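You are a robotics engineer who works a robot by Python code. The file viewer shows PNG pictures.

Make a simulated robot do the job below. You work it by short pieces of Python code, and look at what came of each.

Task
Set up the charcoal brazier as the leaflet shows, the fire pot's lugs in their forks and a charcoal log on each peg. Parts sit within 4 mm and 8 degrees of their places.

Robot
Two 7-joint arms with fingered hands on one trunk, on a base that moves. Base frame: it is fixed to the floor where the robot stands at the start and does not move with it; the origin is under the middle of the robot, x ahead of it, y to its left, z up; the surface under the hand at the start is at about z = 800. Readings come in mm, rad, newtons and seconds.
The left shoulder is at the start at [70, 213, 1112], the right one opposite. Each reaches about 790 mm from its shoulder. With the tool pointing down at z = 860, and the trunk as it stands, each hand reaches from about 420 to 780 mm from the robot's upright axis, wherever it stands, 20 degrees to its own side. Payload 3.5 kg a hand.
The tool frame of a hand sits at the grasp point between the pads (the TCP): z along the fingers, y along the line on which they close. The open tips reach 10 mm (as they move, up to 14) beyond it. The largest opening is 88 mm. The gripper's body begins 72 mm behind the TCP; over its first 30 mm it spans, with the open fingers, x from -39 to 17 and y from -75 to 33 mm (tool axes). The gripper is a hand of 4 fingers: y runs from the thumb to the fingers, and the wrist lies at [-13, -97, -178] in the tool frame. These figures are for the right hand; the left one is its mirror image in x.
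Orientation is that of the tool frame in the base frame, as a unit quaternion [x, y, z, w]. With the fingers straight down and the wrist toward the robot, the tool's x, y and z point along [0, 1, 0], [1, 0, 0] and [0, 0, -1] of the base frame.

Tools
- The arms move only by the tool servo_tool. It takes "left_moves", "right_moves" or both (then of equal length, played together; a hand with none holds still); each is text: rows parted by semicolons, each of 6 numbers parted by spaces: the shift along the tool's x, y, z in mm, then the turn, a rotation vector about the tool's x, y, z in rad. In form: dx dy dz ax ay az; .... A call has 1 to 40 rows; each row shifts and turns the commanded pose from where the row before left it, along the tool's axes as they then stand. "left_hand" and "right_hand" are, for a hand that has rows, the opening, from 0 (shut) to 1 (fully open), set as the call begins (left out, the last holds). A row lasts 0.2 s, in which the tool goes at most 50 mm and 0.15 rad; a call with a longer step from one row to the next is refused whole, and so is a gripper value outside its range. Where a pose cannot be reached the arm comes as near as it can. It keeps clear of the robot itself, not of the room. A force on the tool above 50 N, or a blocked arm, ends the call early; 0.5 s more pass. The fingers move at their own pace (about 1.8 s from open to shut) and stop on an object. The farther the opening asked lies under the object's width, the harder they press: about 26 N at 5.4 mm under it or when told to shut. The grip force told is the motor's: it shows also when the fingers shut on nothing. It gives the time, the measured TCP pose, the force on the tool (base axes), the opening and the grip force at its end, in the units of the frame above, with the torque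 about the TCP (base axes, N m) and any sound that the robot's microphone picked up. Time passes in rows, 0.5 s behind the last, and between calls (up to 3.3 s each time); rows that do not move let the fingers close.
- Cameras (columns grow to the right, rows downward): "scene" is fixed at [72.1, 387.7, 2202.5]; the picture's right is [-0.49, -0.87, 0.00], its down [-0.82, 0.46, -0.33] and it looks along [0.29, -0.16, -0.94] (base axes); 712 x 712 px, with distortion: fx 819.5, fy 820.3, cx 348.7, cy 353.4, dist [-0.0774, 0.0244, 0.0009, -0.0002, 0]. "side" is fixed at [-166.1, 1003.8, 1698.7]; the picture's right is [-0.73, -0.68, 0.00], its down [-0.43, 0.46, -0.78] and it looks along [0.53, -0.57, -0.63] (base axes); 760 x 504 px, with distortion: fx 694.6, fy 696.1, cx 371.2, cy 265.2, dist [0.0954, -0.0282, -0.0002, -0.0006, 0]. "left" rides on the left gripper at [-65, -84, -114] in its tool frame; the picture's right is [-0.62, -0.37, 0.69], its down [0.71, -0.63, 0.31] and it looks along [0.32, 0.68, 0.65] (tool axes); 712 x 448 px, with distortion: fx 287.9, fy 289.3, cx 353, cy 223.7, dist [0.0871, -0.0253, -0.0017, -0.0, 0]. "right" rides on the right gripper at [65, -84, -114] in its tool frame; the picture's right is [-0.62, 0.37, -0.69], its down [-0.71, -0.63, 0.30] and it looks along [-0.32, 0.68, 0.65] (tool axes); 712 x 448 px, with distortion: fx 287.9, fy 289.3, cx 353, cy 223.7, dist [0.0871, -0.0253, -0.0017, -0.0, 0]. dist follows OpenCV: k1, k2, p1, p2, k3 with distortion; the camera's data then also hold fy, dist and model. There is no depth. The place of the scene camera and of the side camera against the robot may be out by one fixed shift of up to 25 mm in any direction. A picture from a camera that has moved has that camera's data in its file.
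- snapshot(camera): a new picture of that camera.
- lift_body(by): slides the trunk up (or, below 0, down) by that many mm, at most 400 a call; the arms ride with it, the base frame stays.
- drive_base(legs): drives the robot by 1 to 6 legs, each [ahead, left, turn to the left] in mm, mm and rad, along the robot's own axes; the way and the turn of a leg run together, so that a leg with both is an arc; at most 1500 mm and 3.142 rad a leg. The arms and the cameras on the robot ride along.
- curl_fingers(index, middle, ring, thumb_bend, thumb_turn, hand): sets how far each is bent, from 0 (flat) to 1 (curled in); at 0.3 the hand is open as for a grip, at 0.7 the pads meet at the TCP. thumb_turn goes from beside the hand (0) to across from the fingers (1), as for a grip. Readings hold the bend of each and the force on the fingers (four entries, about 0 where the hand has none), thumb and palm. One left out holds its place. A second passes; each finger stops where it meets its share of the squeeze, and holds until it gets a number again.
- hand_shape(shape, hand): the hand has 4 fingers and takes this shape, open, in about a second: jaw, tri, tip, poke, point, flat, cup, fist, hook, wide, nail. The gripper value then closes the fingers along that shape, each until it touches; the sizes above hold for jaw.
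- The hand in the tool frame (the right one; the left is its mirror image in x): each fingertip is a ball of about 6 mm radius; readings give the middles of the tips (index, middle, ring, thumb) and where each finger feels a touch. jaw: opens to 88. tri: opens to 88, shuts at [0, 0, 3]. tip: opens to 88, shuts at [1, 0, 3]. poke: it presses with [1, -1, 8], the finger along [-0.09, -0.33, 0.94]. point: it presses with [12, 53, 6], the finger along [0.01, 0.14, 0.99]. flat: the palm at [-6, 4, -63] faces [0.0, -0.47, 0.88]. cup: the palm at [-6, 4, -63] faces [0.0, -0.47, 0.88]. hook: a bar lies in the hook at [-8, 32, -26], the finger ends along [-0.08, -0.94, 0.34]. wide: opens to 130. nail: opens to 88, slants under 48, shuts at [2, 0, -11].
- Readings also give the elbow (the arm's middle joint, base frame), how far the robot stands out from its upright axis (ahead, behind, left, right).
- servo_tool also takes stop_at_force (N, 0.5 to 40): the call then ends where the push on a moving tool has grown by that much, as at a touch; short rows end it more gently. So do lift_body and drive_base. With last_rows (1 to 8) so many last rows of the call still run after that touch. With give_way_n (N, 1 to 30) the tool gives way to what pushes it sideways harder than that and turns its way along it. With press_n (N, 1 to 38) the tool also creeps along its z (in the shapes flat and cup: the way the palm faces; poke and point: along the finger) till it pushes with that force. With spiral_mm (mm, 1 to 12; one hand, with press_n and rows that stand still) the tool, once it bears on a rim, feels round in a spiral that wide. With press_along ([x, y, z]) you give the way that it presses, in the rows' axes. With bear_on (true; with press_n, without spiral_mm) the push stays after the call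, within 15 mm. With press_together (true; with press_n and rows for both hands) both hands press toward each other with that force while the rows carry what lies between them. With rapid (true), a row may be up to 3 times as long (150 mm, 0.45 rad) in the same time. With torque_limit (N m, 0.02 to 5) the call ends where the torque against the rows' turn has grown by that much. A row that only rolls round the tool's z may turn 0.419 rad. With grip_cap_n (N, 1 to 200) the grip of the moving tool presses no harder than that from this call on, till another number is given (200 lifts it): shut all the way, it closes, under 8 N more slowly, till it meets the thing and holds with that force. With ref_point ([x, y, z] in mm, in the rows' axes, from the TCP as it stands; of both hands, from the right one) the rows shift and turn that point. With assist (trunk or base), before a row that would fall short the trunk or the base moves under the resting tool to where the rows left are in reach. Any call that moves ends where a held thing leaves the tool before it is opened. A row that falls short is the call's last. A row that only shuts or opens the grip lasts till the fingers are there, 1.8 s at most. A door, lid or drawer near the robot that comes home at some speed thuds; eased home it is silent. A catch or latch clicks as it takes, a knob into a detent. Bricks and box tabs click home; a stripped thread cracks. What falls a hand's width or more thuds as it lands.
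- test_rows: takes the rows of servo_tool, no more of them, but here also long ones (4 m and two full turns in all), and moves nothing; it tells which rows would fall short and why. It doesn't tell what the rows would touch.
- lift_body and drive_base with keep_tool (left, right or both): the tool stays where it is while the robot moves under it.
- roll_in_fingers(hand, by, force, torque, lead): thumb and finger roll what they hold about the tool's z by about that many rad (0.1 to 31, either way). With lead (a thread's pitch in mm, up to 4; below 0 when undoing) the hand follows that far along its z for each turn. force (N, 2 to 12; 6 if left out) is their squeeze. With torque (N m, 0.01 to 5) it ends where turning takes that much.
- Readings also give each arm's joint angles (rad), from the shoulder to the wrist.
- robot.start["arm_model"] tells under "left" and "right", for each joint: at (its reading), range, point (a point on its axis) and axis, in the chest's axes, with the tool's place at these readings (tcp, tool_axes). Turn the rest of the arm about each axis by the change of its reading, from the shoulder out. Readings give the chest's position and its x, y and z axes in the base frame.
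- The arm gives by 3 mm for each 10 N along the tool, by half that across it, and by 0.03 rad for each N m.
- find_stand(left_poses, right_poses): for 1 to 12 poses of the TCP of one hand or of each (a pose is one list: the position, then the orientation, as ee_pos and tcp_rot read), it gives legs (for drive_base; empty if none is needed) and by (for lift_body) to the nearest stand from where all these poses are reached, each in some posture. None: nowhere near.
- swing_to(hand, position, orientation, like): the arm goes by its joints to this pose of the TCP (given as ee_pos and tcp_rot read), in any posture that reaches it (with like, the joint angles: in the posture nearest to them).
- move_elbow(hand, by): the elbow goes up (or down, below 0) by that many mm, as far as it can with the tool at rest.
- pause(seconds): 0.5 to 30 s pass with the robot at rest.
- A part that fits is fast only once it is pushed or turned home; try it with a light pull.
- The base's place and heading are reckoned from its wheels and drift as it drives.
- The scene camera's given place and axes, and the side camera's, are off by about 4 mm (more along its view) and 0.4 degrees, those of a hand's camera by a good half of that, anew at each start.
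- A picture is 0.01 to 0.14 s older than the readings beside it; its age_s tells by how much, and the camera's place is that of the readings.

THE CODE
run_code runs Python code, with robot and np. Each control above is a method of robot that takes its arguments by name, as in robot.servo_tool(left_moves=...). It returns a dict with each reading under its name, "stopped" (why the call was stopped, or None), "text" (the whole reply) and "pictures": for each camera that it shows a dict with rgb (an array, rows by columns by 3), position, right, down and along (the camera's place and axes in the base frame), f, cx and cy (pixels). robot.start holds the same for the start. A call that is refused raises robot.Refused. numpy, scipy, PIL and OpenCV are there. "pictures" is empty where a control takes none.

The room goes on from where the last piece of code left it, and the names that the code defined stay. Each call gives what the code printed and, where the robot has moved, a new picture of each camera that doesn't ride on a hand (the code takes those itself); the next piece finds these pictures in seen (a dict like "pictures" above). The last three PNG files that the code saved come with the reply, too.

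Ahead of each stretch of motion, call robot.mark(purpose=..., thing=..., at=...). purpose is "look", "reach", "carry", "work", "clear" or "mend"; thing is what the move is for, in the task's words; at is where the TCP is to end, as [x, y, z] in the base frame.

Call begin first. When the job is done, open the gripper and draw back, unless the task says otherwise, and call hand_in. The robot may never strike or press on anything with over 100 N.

Request:
begin()

```text
The code runs in /workdir/runs/start0.
clock: 0.0
left_ee_pos: [436.9, 336.6, 1167.9]
left_tcp_rot: [0.707, 0.707, -0.001, -0.001]
left_ft_force: [0.7, -0.7, -0.2]
left_moment: [-0.01, -0.02, 0.02]
left_grip_width: 87.7
left_finger_force: 0.1
left_shape: jaw
left_bend: [0.3, 0.3, 0.3, 0.3, 0.97]
left_finger forces: [0.0, 0.1, 0.0, 0.0, 0.1, 0.0]
left_fingertips: [[-4.8, 48.3, 1.8], [9.2, 50.1, 3.1], [23.6, 50.1, -0.1], [-0.1, -50.2, 0.9]]
left_joint angles: [2.923, -0.255, -0.984, 1.878, -1.004, -0.538, -0.003]
left_elbow: [149.3, 161.4, 1391.8]
right_ee_pos: [558.4, -53.7, 1080.3]
right_tcp_rot: [0.707, 0.707, 0.0, -0.001]
right_ft_force: [0.2, 0.5, -0.2]
right_moment: [-0.01, 0.03, -0.01]
right_grip_width: 87.6
right_finger_force: 0.0
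right_shape: jaw
right_bend: [0.3, 0.3, 0.3, 0.3, 0.97]
right_finger forces: [0.0, 0.0, 0.0, 0.1, 0.0, 0.0]
right_fingertips: [[4.6, 49.8, 1.9], [-8.7, 50.0, 3.4], [-22.6, 50.0, 0.4], [-0.4, -50.1, 1.1]]
right_joint angles: [2.583, 0.082, 0.773, 1.592, 0.799, -0.349, -0.072]
right_elbow: [244.2, -219.3, 1353.4]
trunk travel left (down, up): [-675.0, 165.0]
robot x, y, heading: [1.8, -0.5, 0.0]
stands out: [623.0, 265.0, 387.0, 283.0]
chest position: [2.2, 0.9, 1111.4]
chest axes: [[1.0, 0.0, -0.0027], [0.0, 1.0, -0.0005], [0.0027, 0.0005, 1.0]]
at 0 s; pictures: scene, side
```

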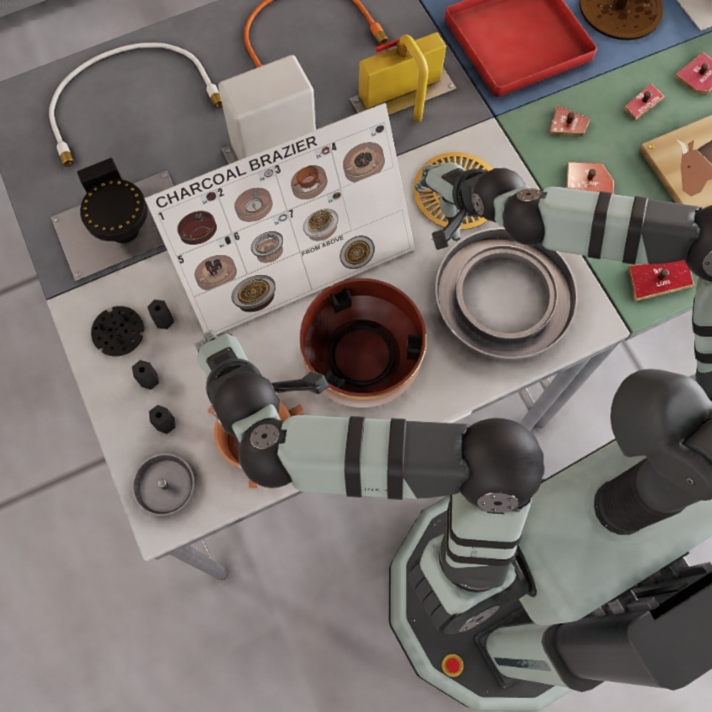

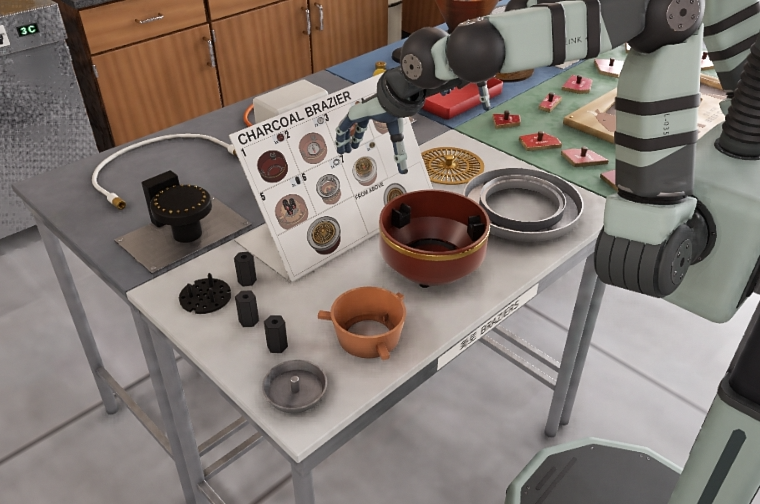

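```python
from PIL import Image
import cv2, os
print(os.getcwd())
print(robot.start.keys())
pics = robot.start['pictures']
for k,v in pics.items():
    print(k, {a:(b if a!='rgb' else b.shape) for a,b in v.items()})
def crop(img, box, s, name):
    im = Image.fromarray(img).crop(box)
    im = im.resize((int(im.width*s), int(im.height*s)), Image.LANCZOS)
    im.save(name)
crop(pics['scene']['rgb'], (135,95,425,345), 4.5, 'leaf.png')
l = robot.snapshot(camera='left'); r = robot.snapshot(camera='right')
print(l.keys())
print(l['text'])
L0=l['pictures']['left']; R0=r['pictures']['right']
crop(L0['rgb'], (0,0,712,448), 2, 'l.png')
crop(R0['rgb'], (0,0,712,448), 2, 'r.png')
print(robot.start['arm_model'])
```

```text
/workdir/runs/start0
dict_keys(['stopped', 'text', 'clock', 'left_ee_pos', 'left_tcp_rot', 'left_ft_force', 'left_moment', 'left_grip_width', 'left_finger_force', 'left_shape', 'left_bend', 'left_finger forces', 'left_fingertips', 'left_joint angles', 'left_elbow', 'right_ee_pos', 'right_tcp_rot', 'right_ft_force', 'right_moment', 'right_grip_width', 'right_finger_force', 'right_shape', 'right_bend', 'right_finger forces', 'right_fingertips', 'right_joint angles', 'right_elbow', 'trunk travel left (down, up)', 'robot x, y, heading', 'stands out', 'chest position', 'chest axes', 'pictures', 'arm_model'])
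scene {'position': array([  72.1,  387.7, 2202.5]), 'right': array([-0.4852, -0.8744,  0.    ]), 'down': array([-0.8248,  0.4577, -0.332 ]), 'along': array([ 0.2903, -0.1611, -0.9433]), 'f': 819.5, 'cx': 348.7, 'cy': 353.4, 'fy': 820.3, 'dist': array([-0.0774,  0.0244,  0.0009, -0.0002,  0.    ]), 'model': 'radial', 'age_s': 0.098, 'rgb': (712, 712, 3)}
right {'position': array([ 475.2,   12.7, 1194.8]), 'right': array([ 0.369 , -0.6204,  0.692 ]), 'down': array([-0.6309, -0.714 , -0.3037]), 'along': array([ 0.6825, -0.3245, -0.6548]), 'f': 287.9, 'cx': 353.0, 'cy': 223.7, 'fy': 289.3, 'dist': array([ 0.0871, -0.0253, -0.0017, -0.    ,  0.    ]), 'model': 'radial', 'age_s': 0.023, 'rgb': (448, 712, 3)}
left {'position': array([ 353.7,  271.2, 1282.4]), 'right': array([-0.369 , -0.6201, -0.6922]), 'down': array([-0.6306,  0.7142, -0.3037]), 'along': array([ 0.6827,  0.3245, -0.6547]), 'f': 287.9, 'cx': 353.0, 'cy': 223.7, 'fy': 289.3, 'dist': array([ 0.0871, -0.0253, -0.0017, -0.    ,  0.    ]), 'model': 'radial', 'age_s': 0.033, 'rgb': (448, 712, 3)}
side {'position': array([-166.1, 1003.8, 1698.7]), 'right': array([-0.7338, -0.6794,  0.    ]), 'down': array([-0.4273,  0.4615, -0.7775]), 'along': array([ 0.5282, -0.5705, -0.6289]), 'f': 694.6, 'cx': 371.2, 'cy': 265.2, 'fy': 696.1, 'dist': array([ 0.0954, -0.0282, -0.0002, -0.0006,  0.    ]), 'model': 'radial', 'age_s': 0.048, 'rgb': (504, 760, 3)}
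dict_keys(['stopped', 'text', 'taken', 'pictures'])
taken
{'left': {'at': [2.92343, -0.25499, -0.98402, 1.87815, -1.00356, -0.53686, -0.00401], 'range': [[-1.15192, 2.96706], [-0.40143, 2.56563], [-2.56563, 2.56563], [0.03491, 2.51327], [-1.46608, 1.46608], [-2.00713, 2.00713], [-3.00197, 3.00197]], 'point': [[67.0, 144.8, 0.4], [67.0, 212.3, 0.5], [85.4, 189.9, 84.1], [145.0, 161.0, 281.9], [265.7, 348.2, 263.7], [332.8, 348.4, 236.7], [366.1, 348.4, 192.9]], 'axis': [[0.0, -1.0, -0.0005], [-0.9769, -0.0001, 0.2138], [-0.2069, 0.2528, -0.9451], [-0.7836, 0.5356, 0.3148], [0.3745, 0.0029, 0.9272], [0.003, -1.0, 0.0019], [-0.6053, -0.0003, 0.796]], 'slides': [False, False, False, False, False, False, False], 'tcp': [430.4, 335.8, 59.3], 'tool_axes': [[0.0002, 1.0, 0.0005], [1.0, -0.0002, 0.0043], [0.0043, 0.0005, -1.0]]}, 'right': {'at': [2.58344, 0.08255, 0.77318, 1.59174, 0.79884, -0.34959, -0.07226], 'range': [[-1.15192, 2.96706], [-0.40143, 2.56563], [-2.56563, 2.56563], [0.03491, 2.51327], [-1.46608, 1.46608], [-2.00713, 2.00713], [-3.00197, 3.00197]], 'point': [[67.0, -146.0, 0.3], [67.0, -213.5, 0.2], [113.6, -220.8, 75.2], [240.6, -217.8, 240.6], [395.2, -65.2, 188.2], [456.0, -66.9, 149.1], [489.2, -66.9, 105.3]], 'axis': [[0.0, -1.0, -0.0005], [0.8496, 0.0003, -0.5274], [0.5256, -0.0829, 0.8467], [-0.5623, 0.713, 0.4188], [-0.5388, 0.0683, -0.8396], [-0.0573, -0.9974, -0.0444], [0.6051, 0.0007, -0.7961]], 'slides': [False, False, False, False, False, False, False], 'tcp': [553.6, -54.2, -28.3], 'tool_axes': [[-0.0002, 1.0, 0.0007], [1.0, 0.0002, 0.0042], [0.0042, 0.0007, -1.0]]}}
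at 0 s; pictures: leaf.png, l.png, r.png
```

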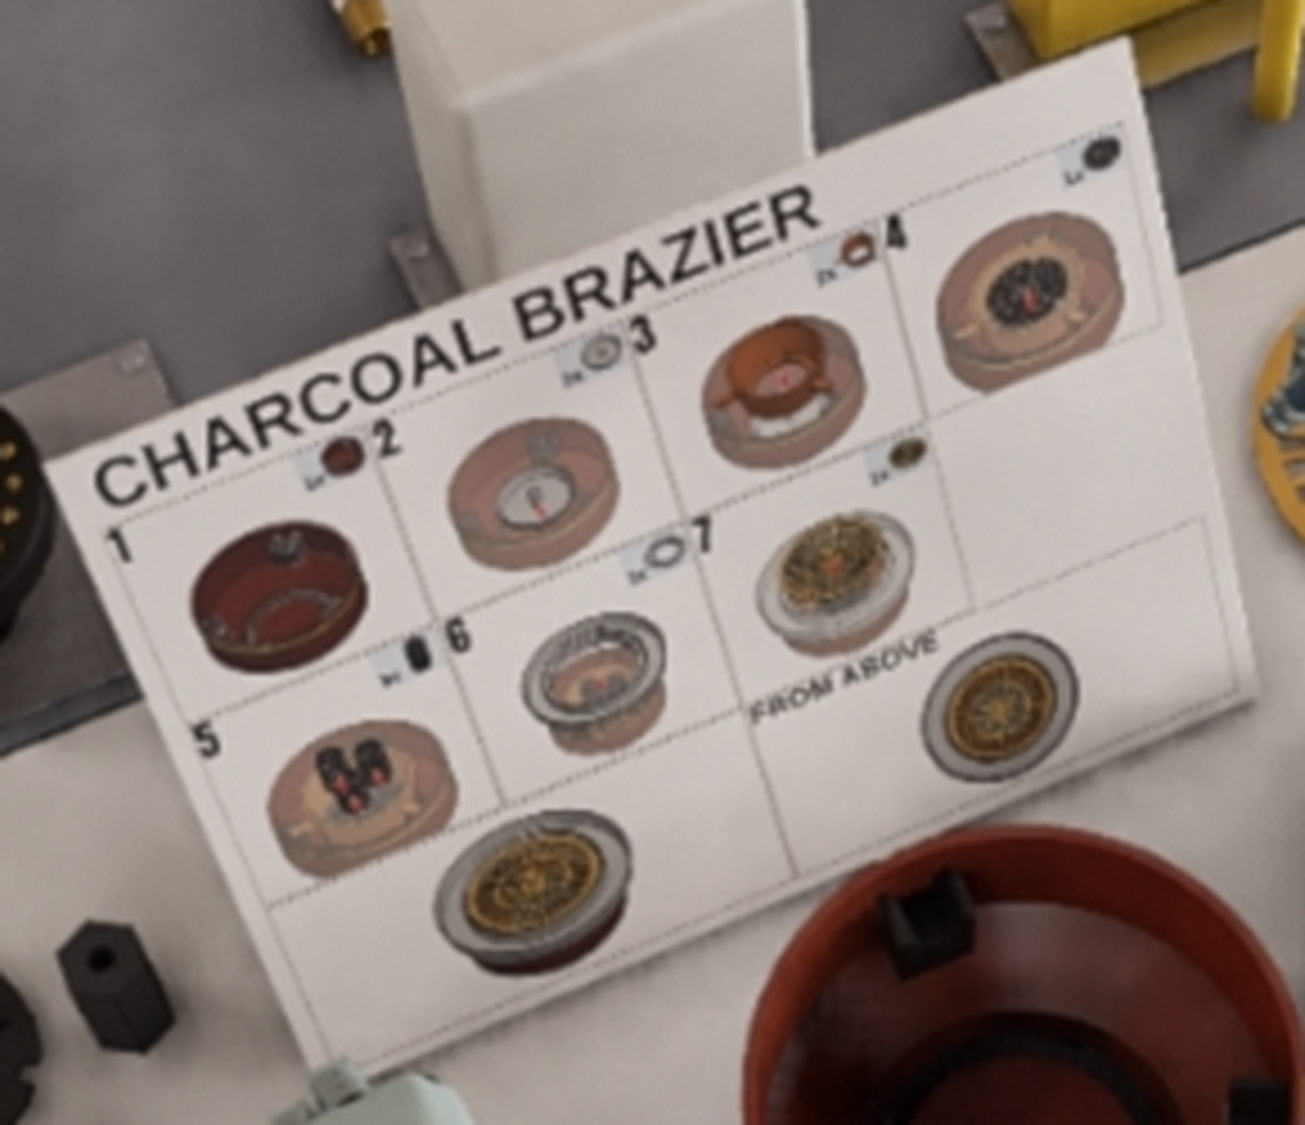

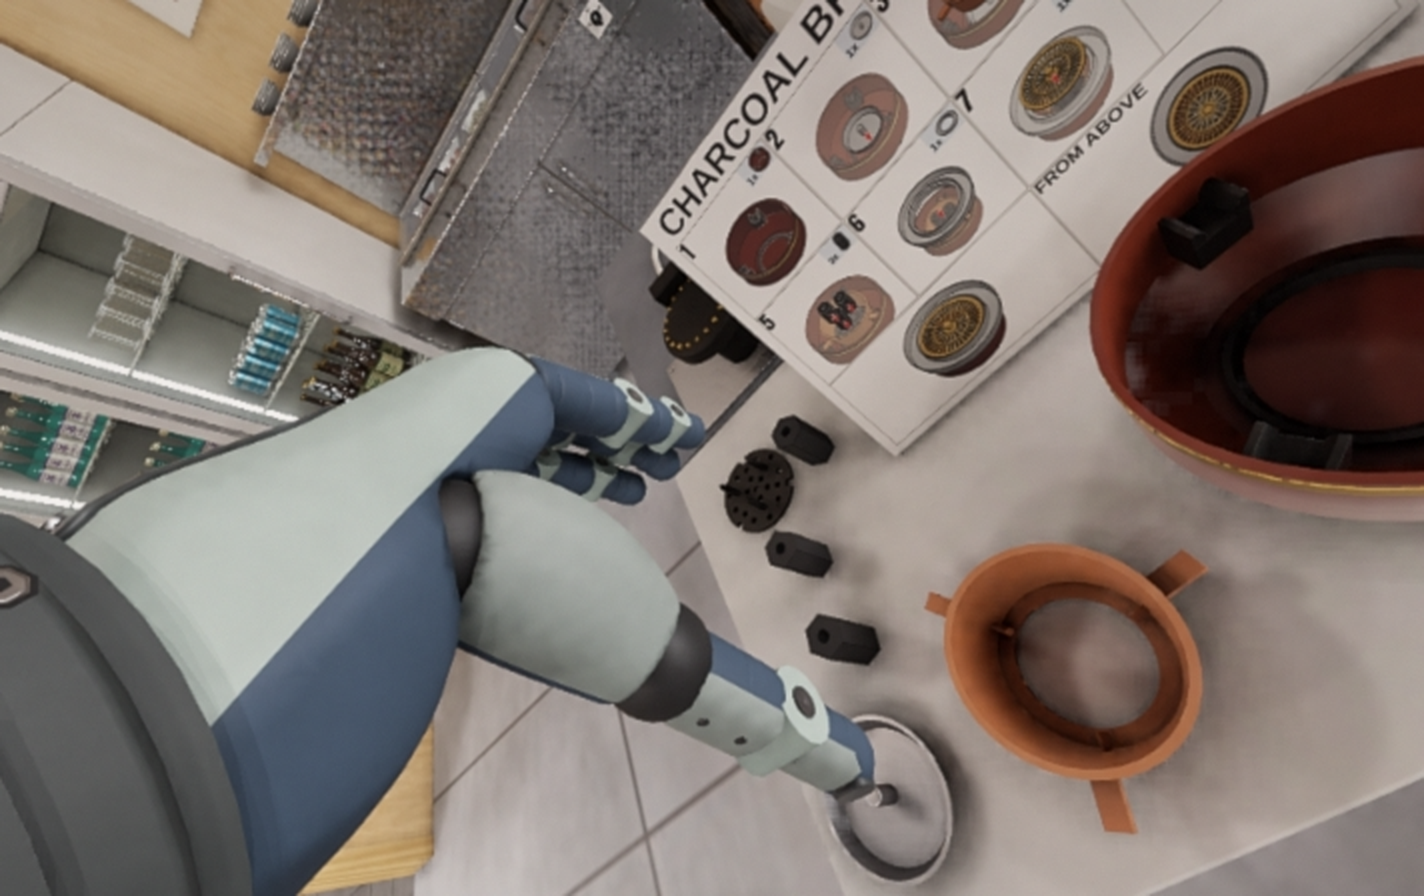

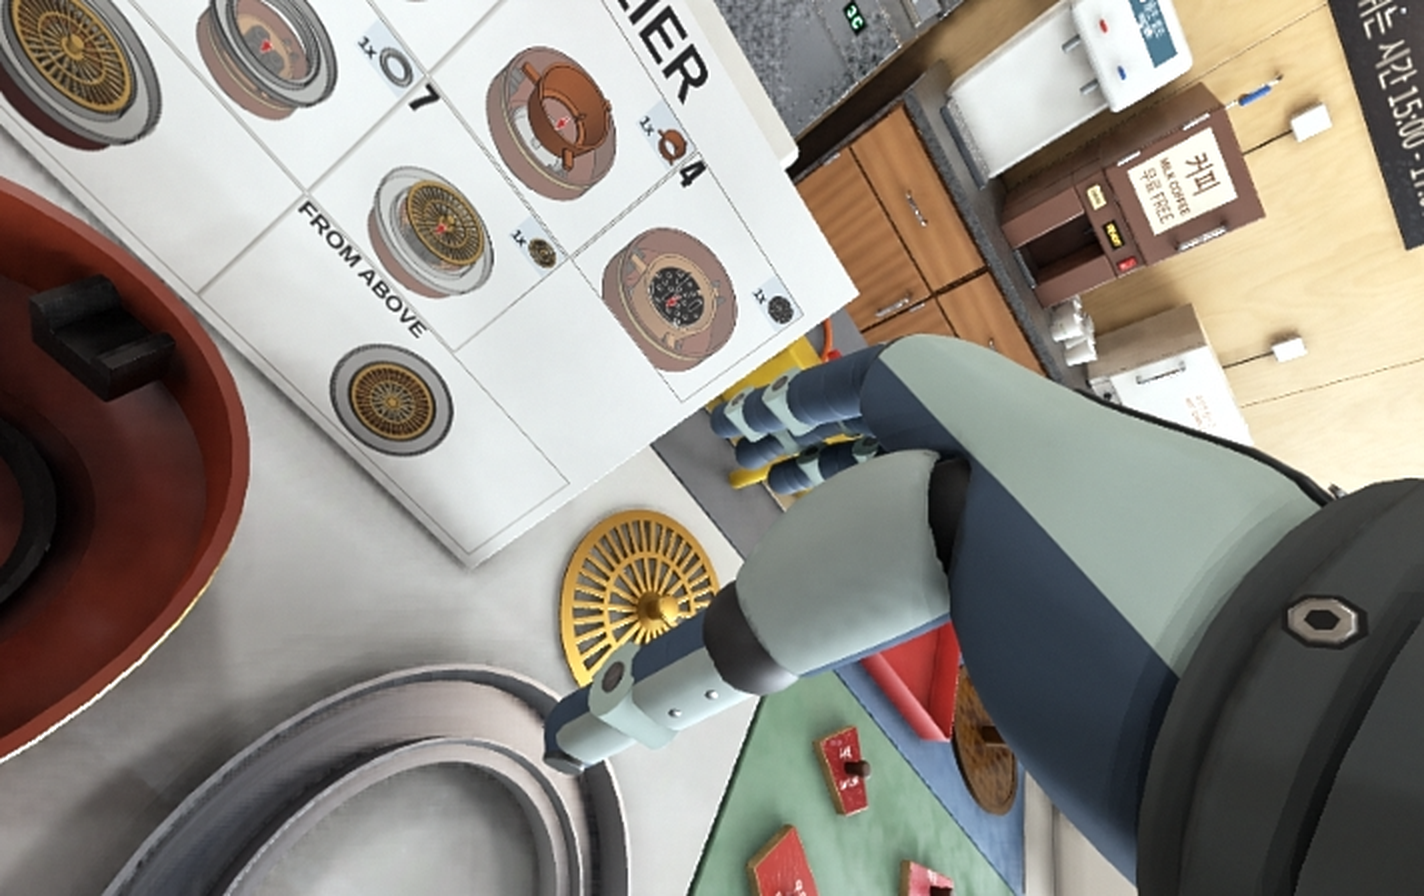

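```python
S0=pics['scene']; D0=pics['side']
crop(S0['rgb'], (70,270,330,530), 5, 'a.png')
crop(D0['rgb'], (160,230,430,430), 5, 'b.png')
crop(D0['rgb'], (360,130,600,300), 6, 'c.png')
```

```text
at 0 s; pictures: a.png, b.png, c.png
```

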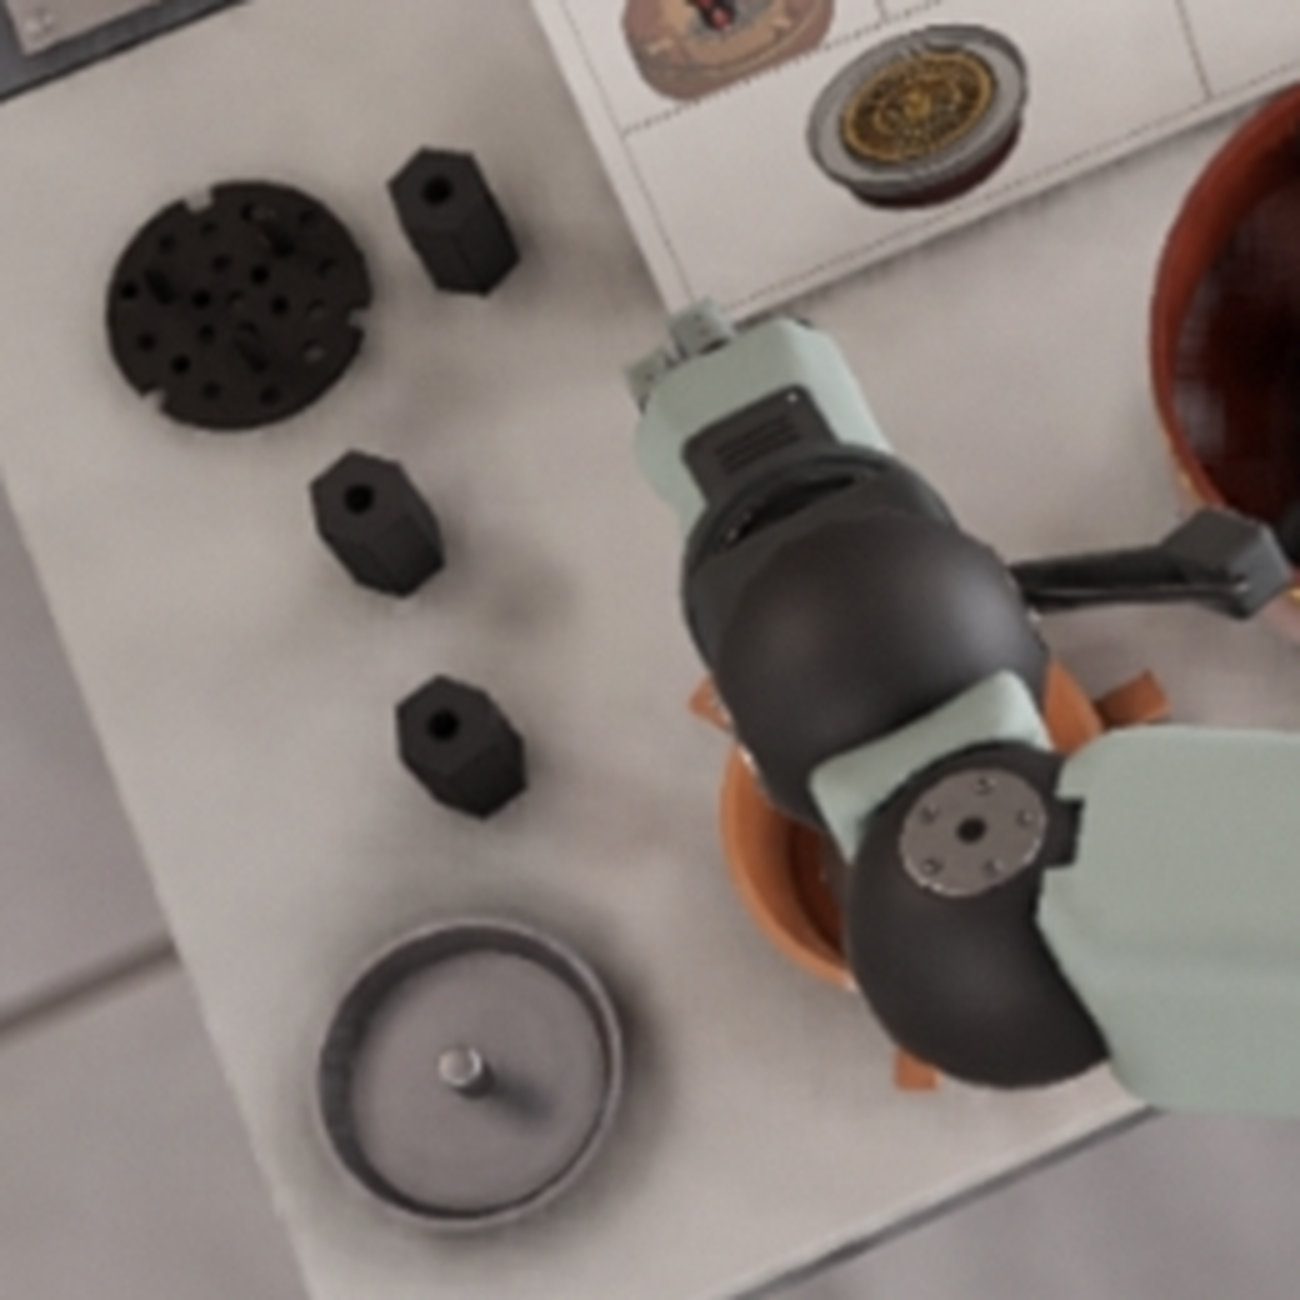

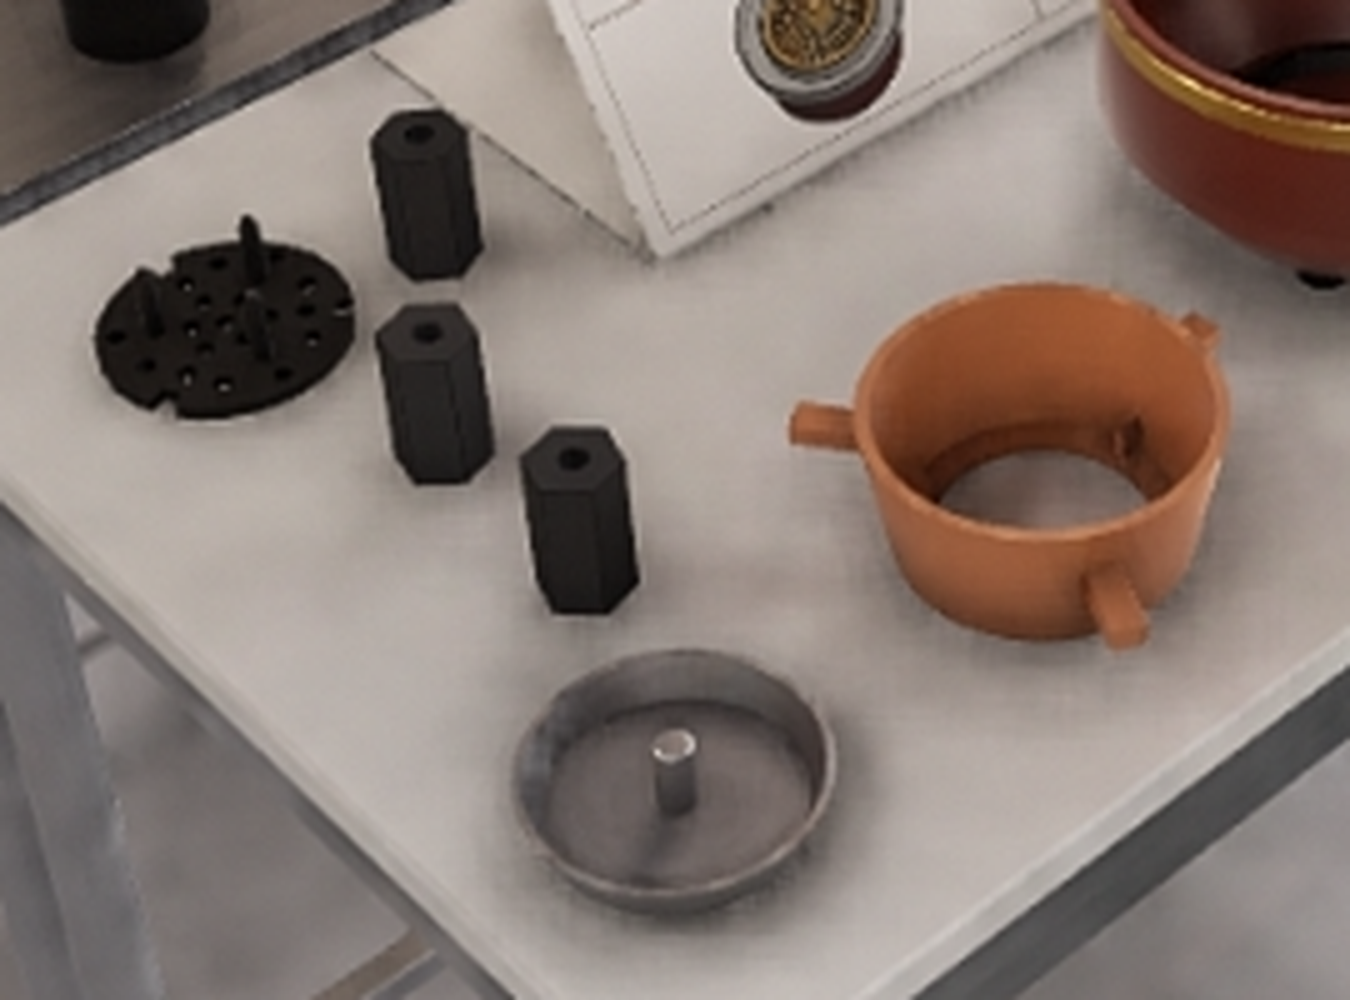

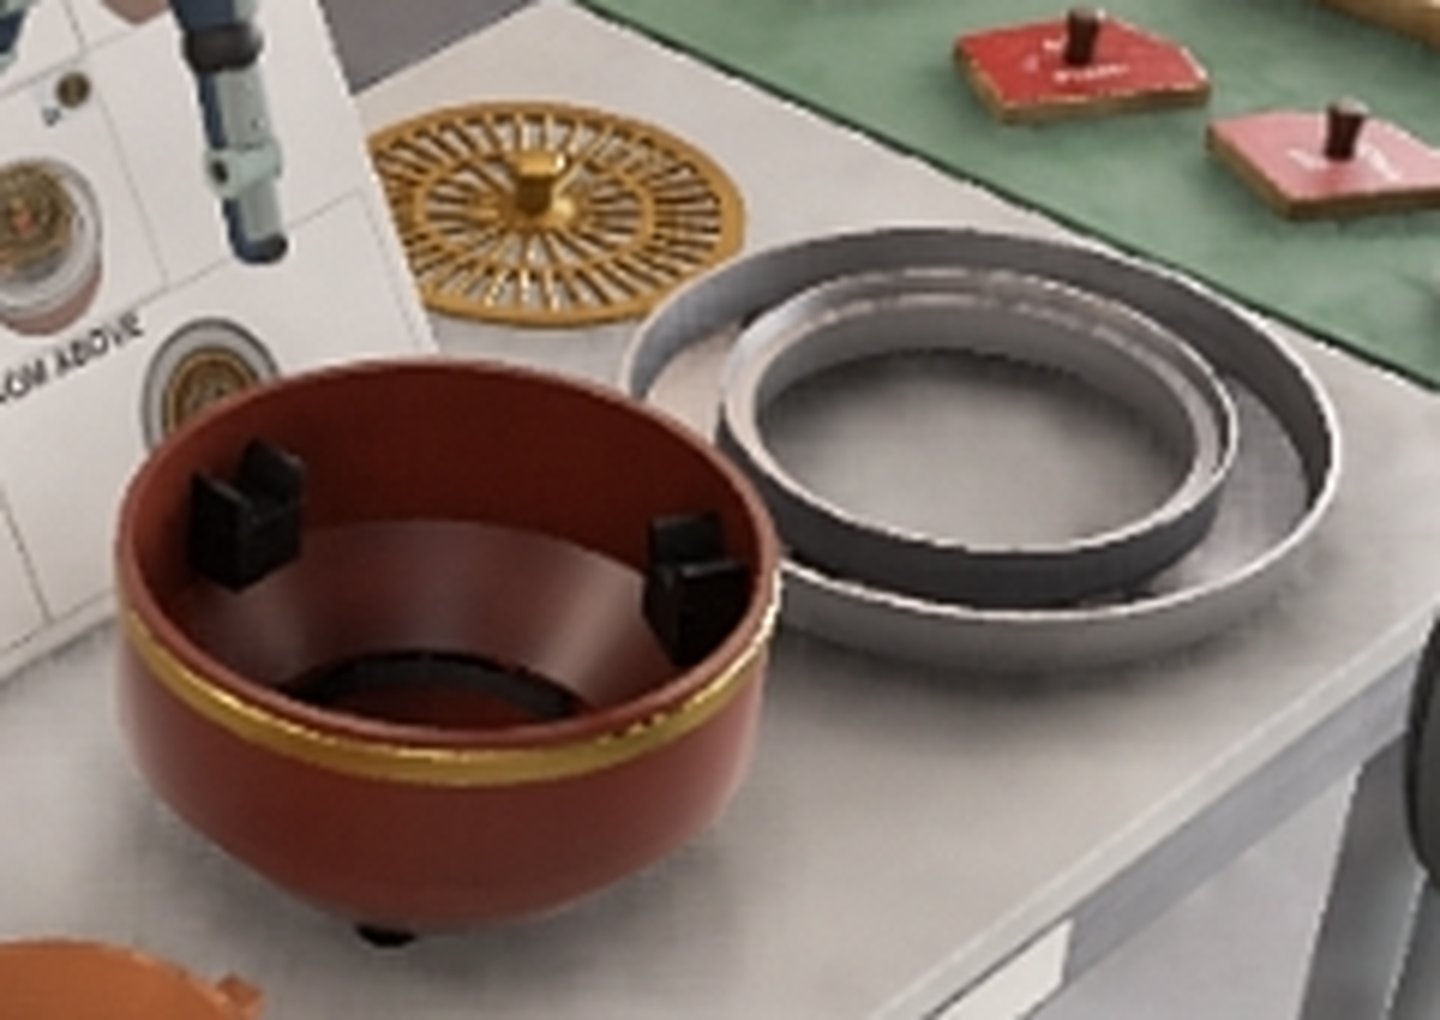

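```python
crop(S0['rgb'], (285,140,595,420), 4.5, 'a.png')
crop(L0['rgb'], (340,190,620,448), 5, 'b.png')
crop(R0['rgb'], (80,0,430,240), 4, 'c.png')
```

```text
at 0 s; pictures: a.png, b.png, c.png
```

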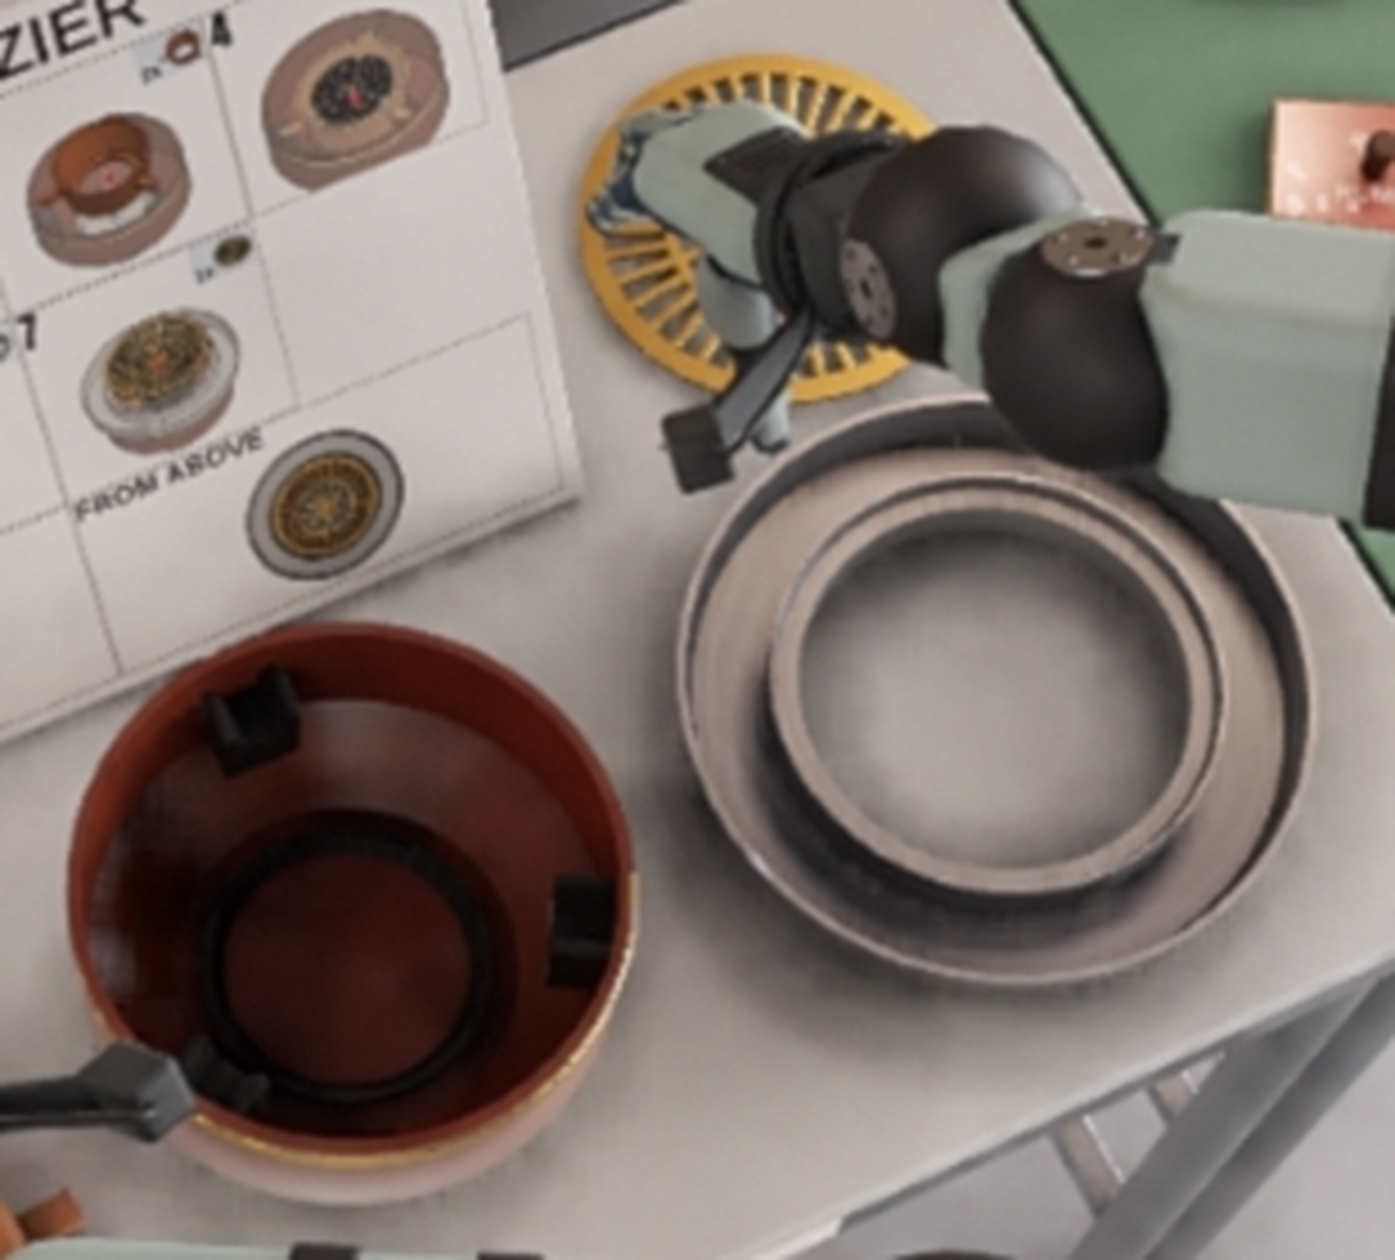

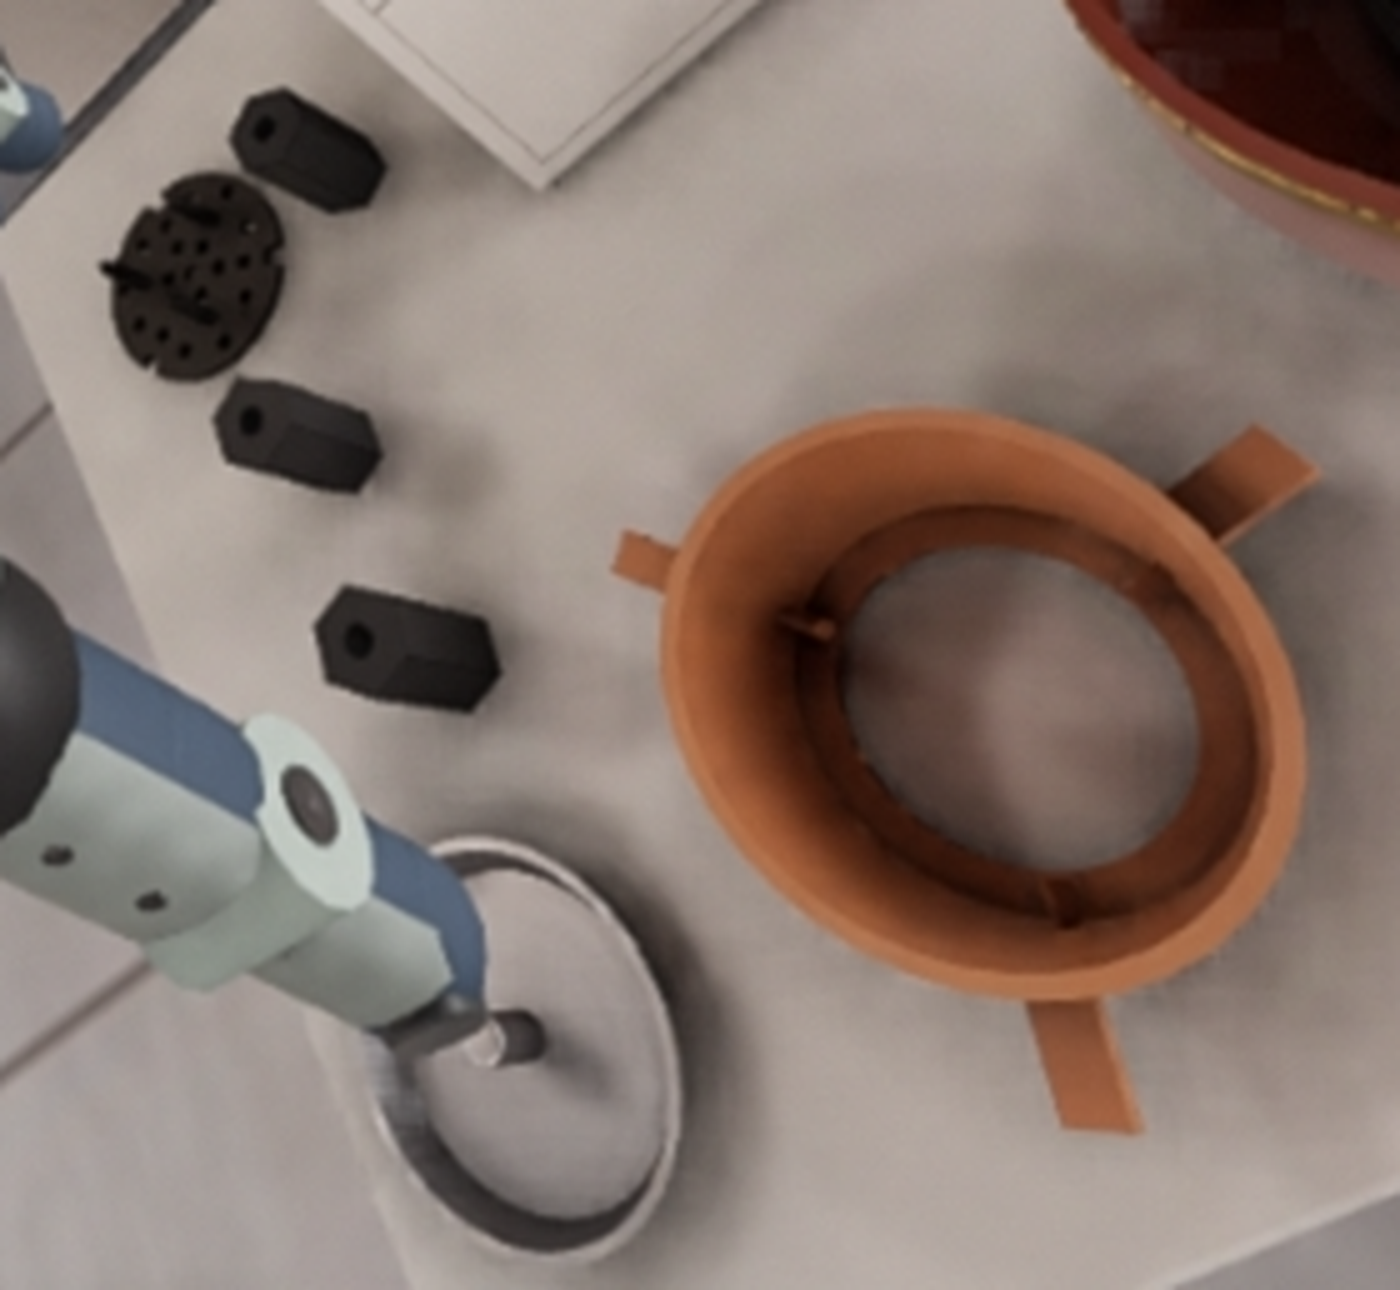

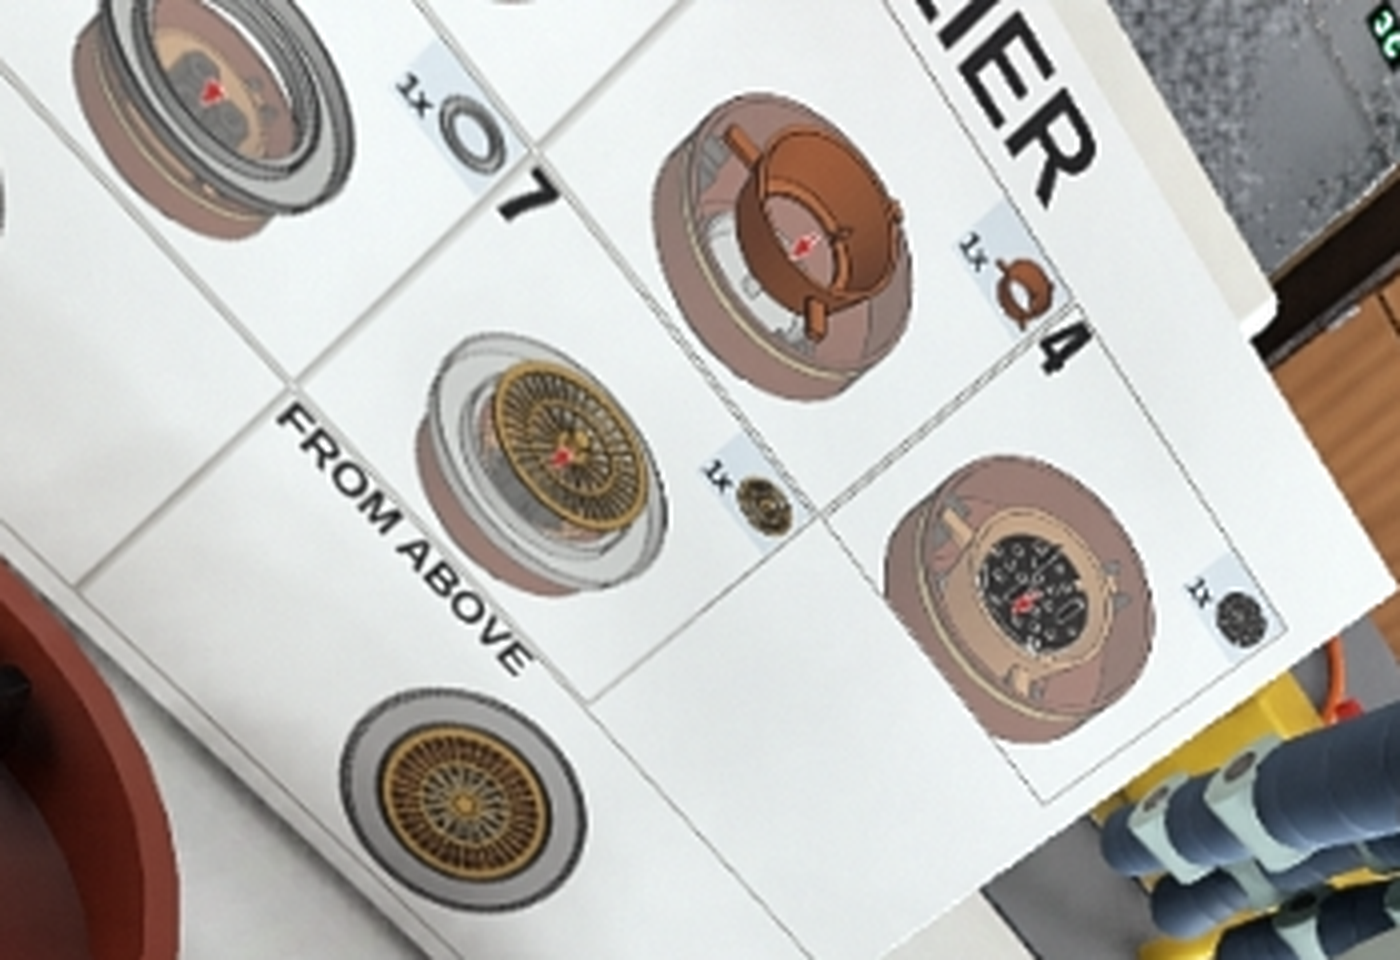

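```python
from scipy.spatial.transform import Rotation as Rot
from scipy.optimize import least_squares
np.set_printoptions(precision=2, suppress=True, linewidth=150)
def camR(c):
    M=np.array([c['right'],c['down'],c['along']],float)
    U,_,Vt=np.linalg.svd(M); return U@Vt
def K(c): return np.array([[c['f'],0,c['cx']],[0,c['fy'],c['cy']],[0,0,1.]])
def proj(c,P):
    P=np.atleast_2d(np.array(P,float))
    q=(P-c['position'])@camR(c).T
    x=q[:,0]/q[:,2]; y=q[:,1]/q[:,2]
    k1,k2,p1,p2,k3=c['dist']; r2=x*x+y*y
    f=1+k1*r2+k2*r2*r2+k3*r2**3
    xd=x*f+2*p1*x*y+p2*(r2+2*x*x); yd=y*f+p1*(r2+2*y*y)+2*p2*x*y
    return np.stack([c['f']*xd+c['cx'], c['fy']*yd+c['cy']],1)
def ray(c,uv):
    uv=np.array(uv,float).reshape(-1,1,2)
    n=cv2.undistortPointsIter(uv,K(c),np.array(c['dist'],float),None,None,(3,100,1e-10)).reshape(-1,2)
    d=np.c_[n,np.ones(len(n))]@camR(c)
    return d/np.linalg.norm(d,axis=1,keepdims=True)
def onz(c,uv,z):
    d=ray(c,uv); t=(z-c['position'][2])/d[:,2]
    return c['position']+d*t[:,None]
def tri(obs):
    A=np.zeros((3,3)); b=np.zeros(3)
    for c,uv in obs:
        d=ray(c,uv)[0]; M=np.eye(3)-np.outer(d,d); A+=M; b+=M@c['position']
    P=np.linalg.solve(A,b)
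    return P,[proj(c,P)[0]-np.array(uv) for c,uv in obs]
def cu(box,s):
    return lambda u,v: np.array([box[0]+u/s-0.5, box[1]+v/s-0.5])
sa=cu((70,270),5); da=cu((160,230),5); la=cu((340,190),5)
pts={'log1':(sa(436,189),da(418,133),la(263,128)),
'log2':(sa(359,497),da(428,332),la(251,420)),
'log3':(sa(444,724),da(574,458),la(358,640)),
'post':(sa(460,1066),da(674,743),la(482,1040))}
for k,(a,b,c) in pts.items():
    print(k, tri([(S0,a),(D0,b)]), tri([(S0,a),(L0,c)]), tri([(D0,b),(L0,c)]))
# fingertips overlay
def Rq(q): return Rot.from_quat(q).as_matrix()
st=robot.start
def view(c,box,s,name,pts=None,curves=None,gamma=1.0):
    img=c['rgb']
    if gamma!=1.0: img=(255*(img/255.)**gamma).astype(np.uint8)
    im=Image.fromarray(img).crop(box); im=np.array(im.resize((int(im.width*s),int(im.height*s)),Image.BICUBIC))
    T=lambda P:((proj(c,P)-np.array(box[:2])+0.5)*s-0.5)
    cols=[(0,255,0),(0,255,255),(255,0,255),(255,255,0),(80,120,255),(255,80,80)]
    if pts is not None:
        for p in T(pts):
            if np.all(np.abs(p)<1e4): cv2.drawMarker(im,tuple(int(round(x)) for x in p),(0,255,0),cv2.MARKER_CROSS,12,1)
    if curves is not None:
        for i,cv in enumerate(curves):
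            q=T(cv)
            if np.all(np.abs(q)<1e5): cv2.polylines(im,[np.round(q*16).astype(np.int32)],False,cols[i%6],1,cv2.LINE_AA,4)
    Image.fromarray(im).save(name)
tipsL=np.array(st['left_ee_pos'])+np.array(st['left_fingertips'])@Rq(st['left_tcp_rot']).T
tipsR=np.array(st['right_ee_pos'])+np.array(st['right_fingertips'])@Rq(st['right_tcp_rot']).T
view(D0,(320,60,520,190),7,'a.png',pts=np.r_[tipsL,tipsR])
view(L0,(280,170,480,420),5,'b.png',pts=tipsL)
view(R0,(250,170,450,420),5,'c.png',pts=tipsR)
```

```text
log1 (array([711.25, 413.27, 888.81]), [array([1.03, 0.54]), array([-1.03, -0.36])]) (array([746.22, 410.14, 830.59]), [array([ 1.66, -3.46]), array([-0.38,  3.31])]) (array([728.1 , 396.71, 864.61]), [array([1.64, 1.95]), array([-2.06, -1.37])])
log2 (array([620.48, 482.96, 889.2 ]), [array([1.29, 0.67]), array([-1.34, -0.45])]) (array([656.07, 487.25, 819.86]), [array([ 0.15, -2.61]), array([0.51, 2.33])]) (array([636.09, 466.95, 864.46]), [array([1.7 , 1.64]), array([-1.98, -1.28])])
log3 (array([533.9 , 490.83, 889.8 ]), [array([1.24, 0.67]), array([-1.32, -0.43])]) (array([565.26, 497.73, 813.71]), [array([-0.32, -1.3 ]), array([0.64, 1.27])]) (array([548.01, 474.59, 865.31]), [array([1.71, 1.28]), array([-2.05, -1.3 ])])
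post (array([435.16, 537.61, 861.7 ]), [array([1.15, 0.65]), array([-1.3 , -0.41])]) (array([457.22, 547.4 , 784.34]), [array([0.29, 0.4 ]), array([-0.42, -0.5 ])]) (array([448.86, 521.16, 834.62]), [array([1.68, 0.92]), array([-2.04, -1.44])])
at 0 s; pictures: a.png, b.png, c.png
```

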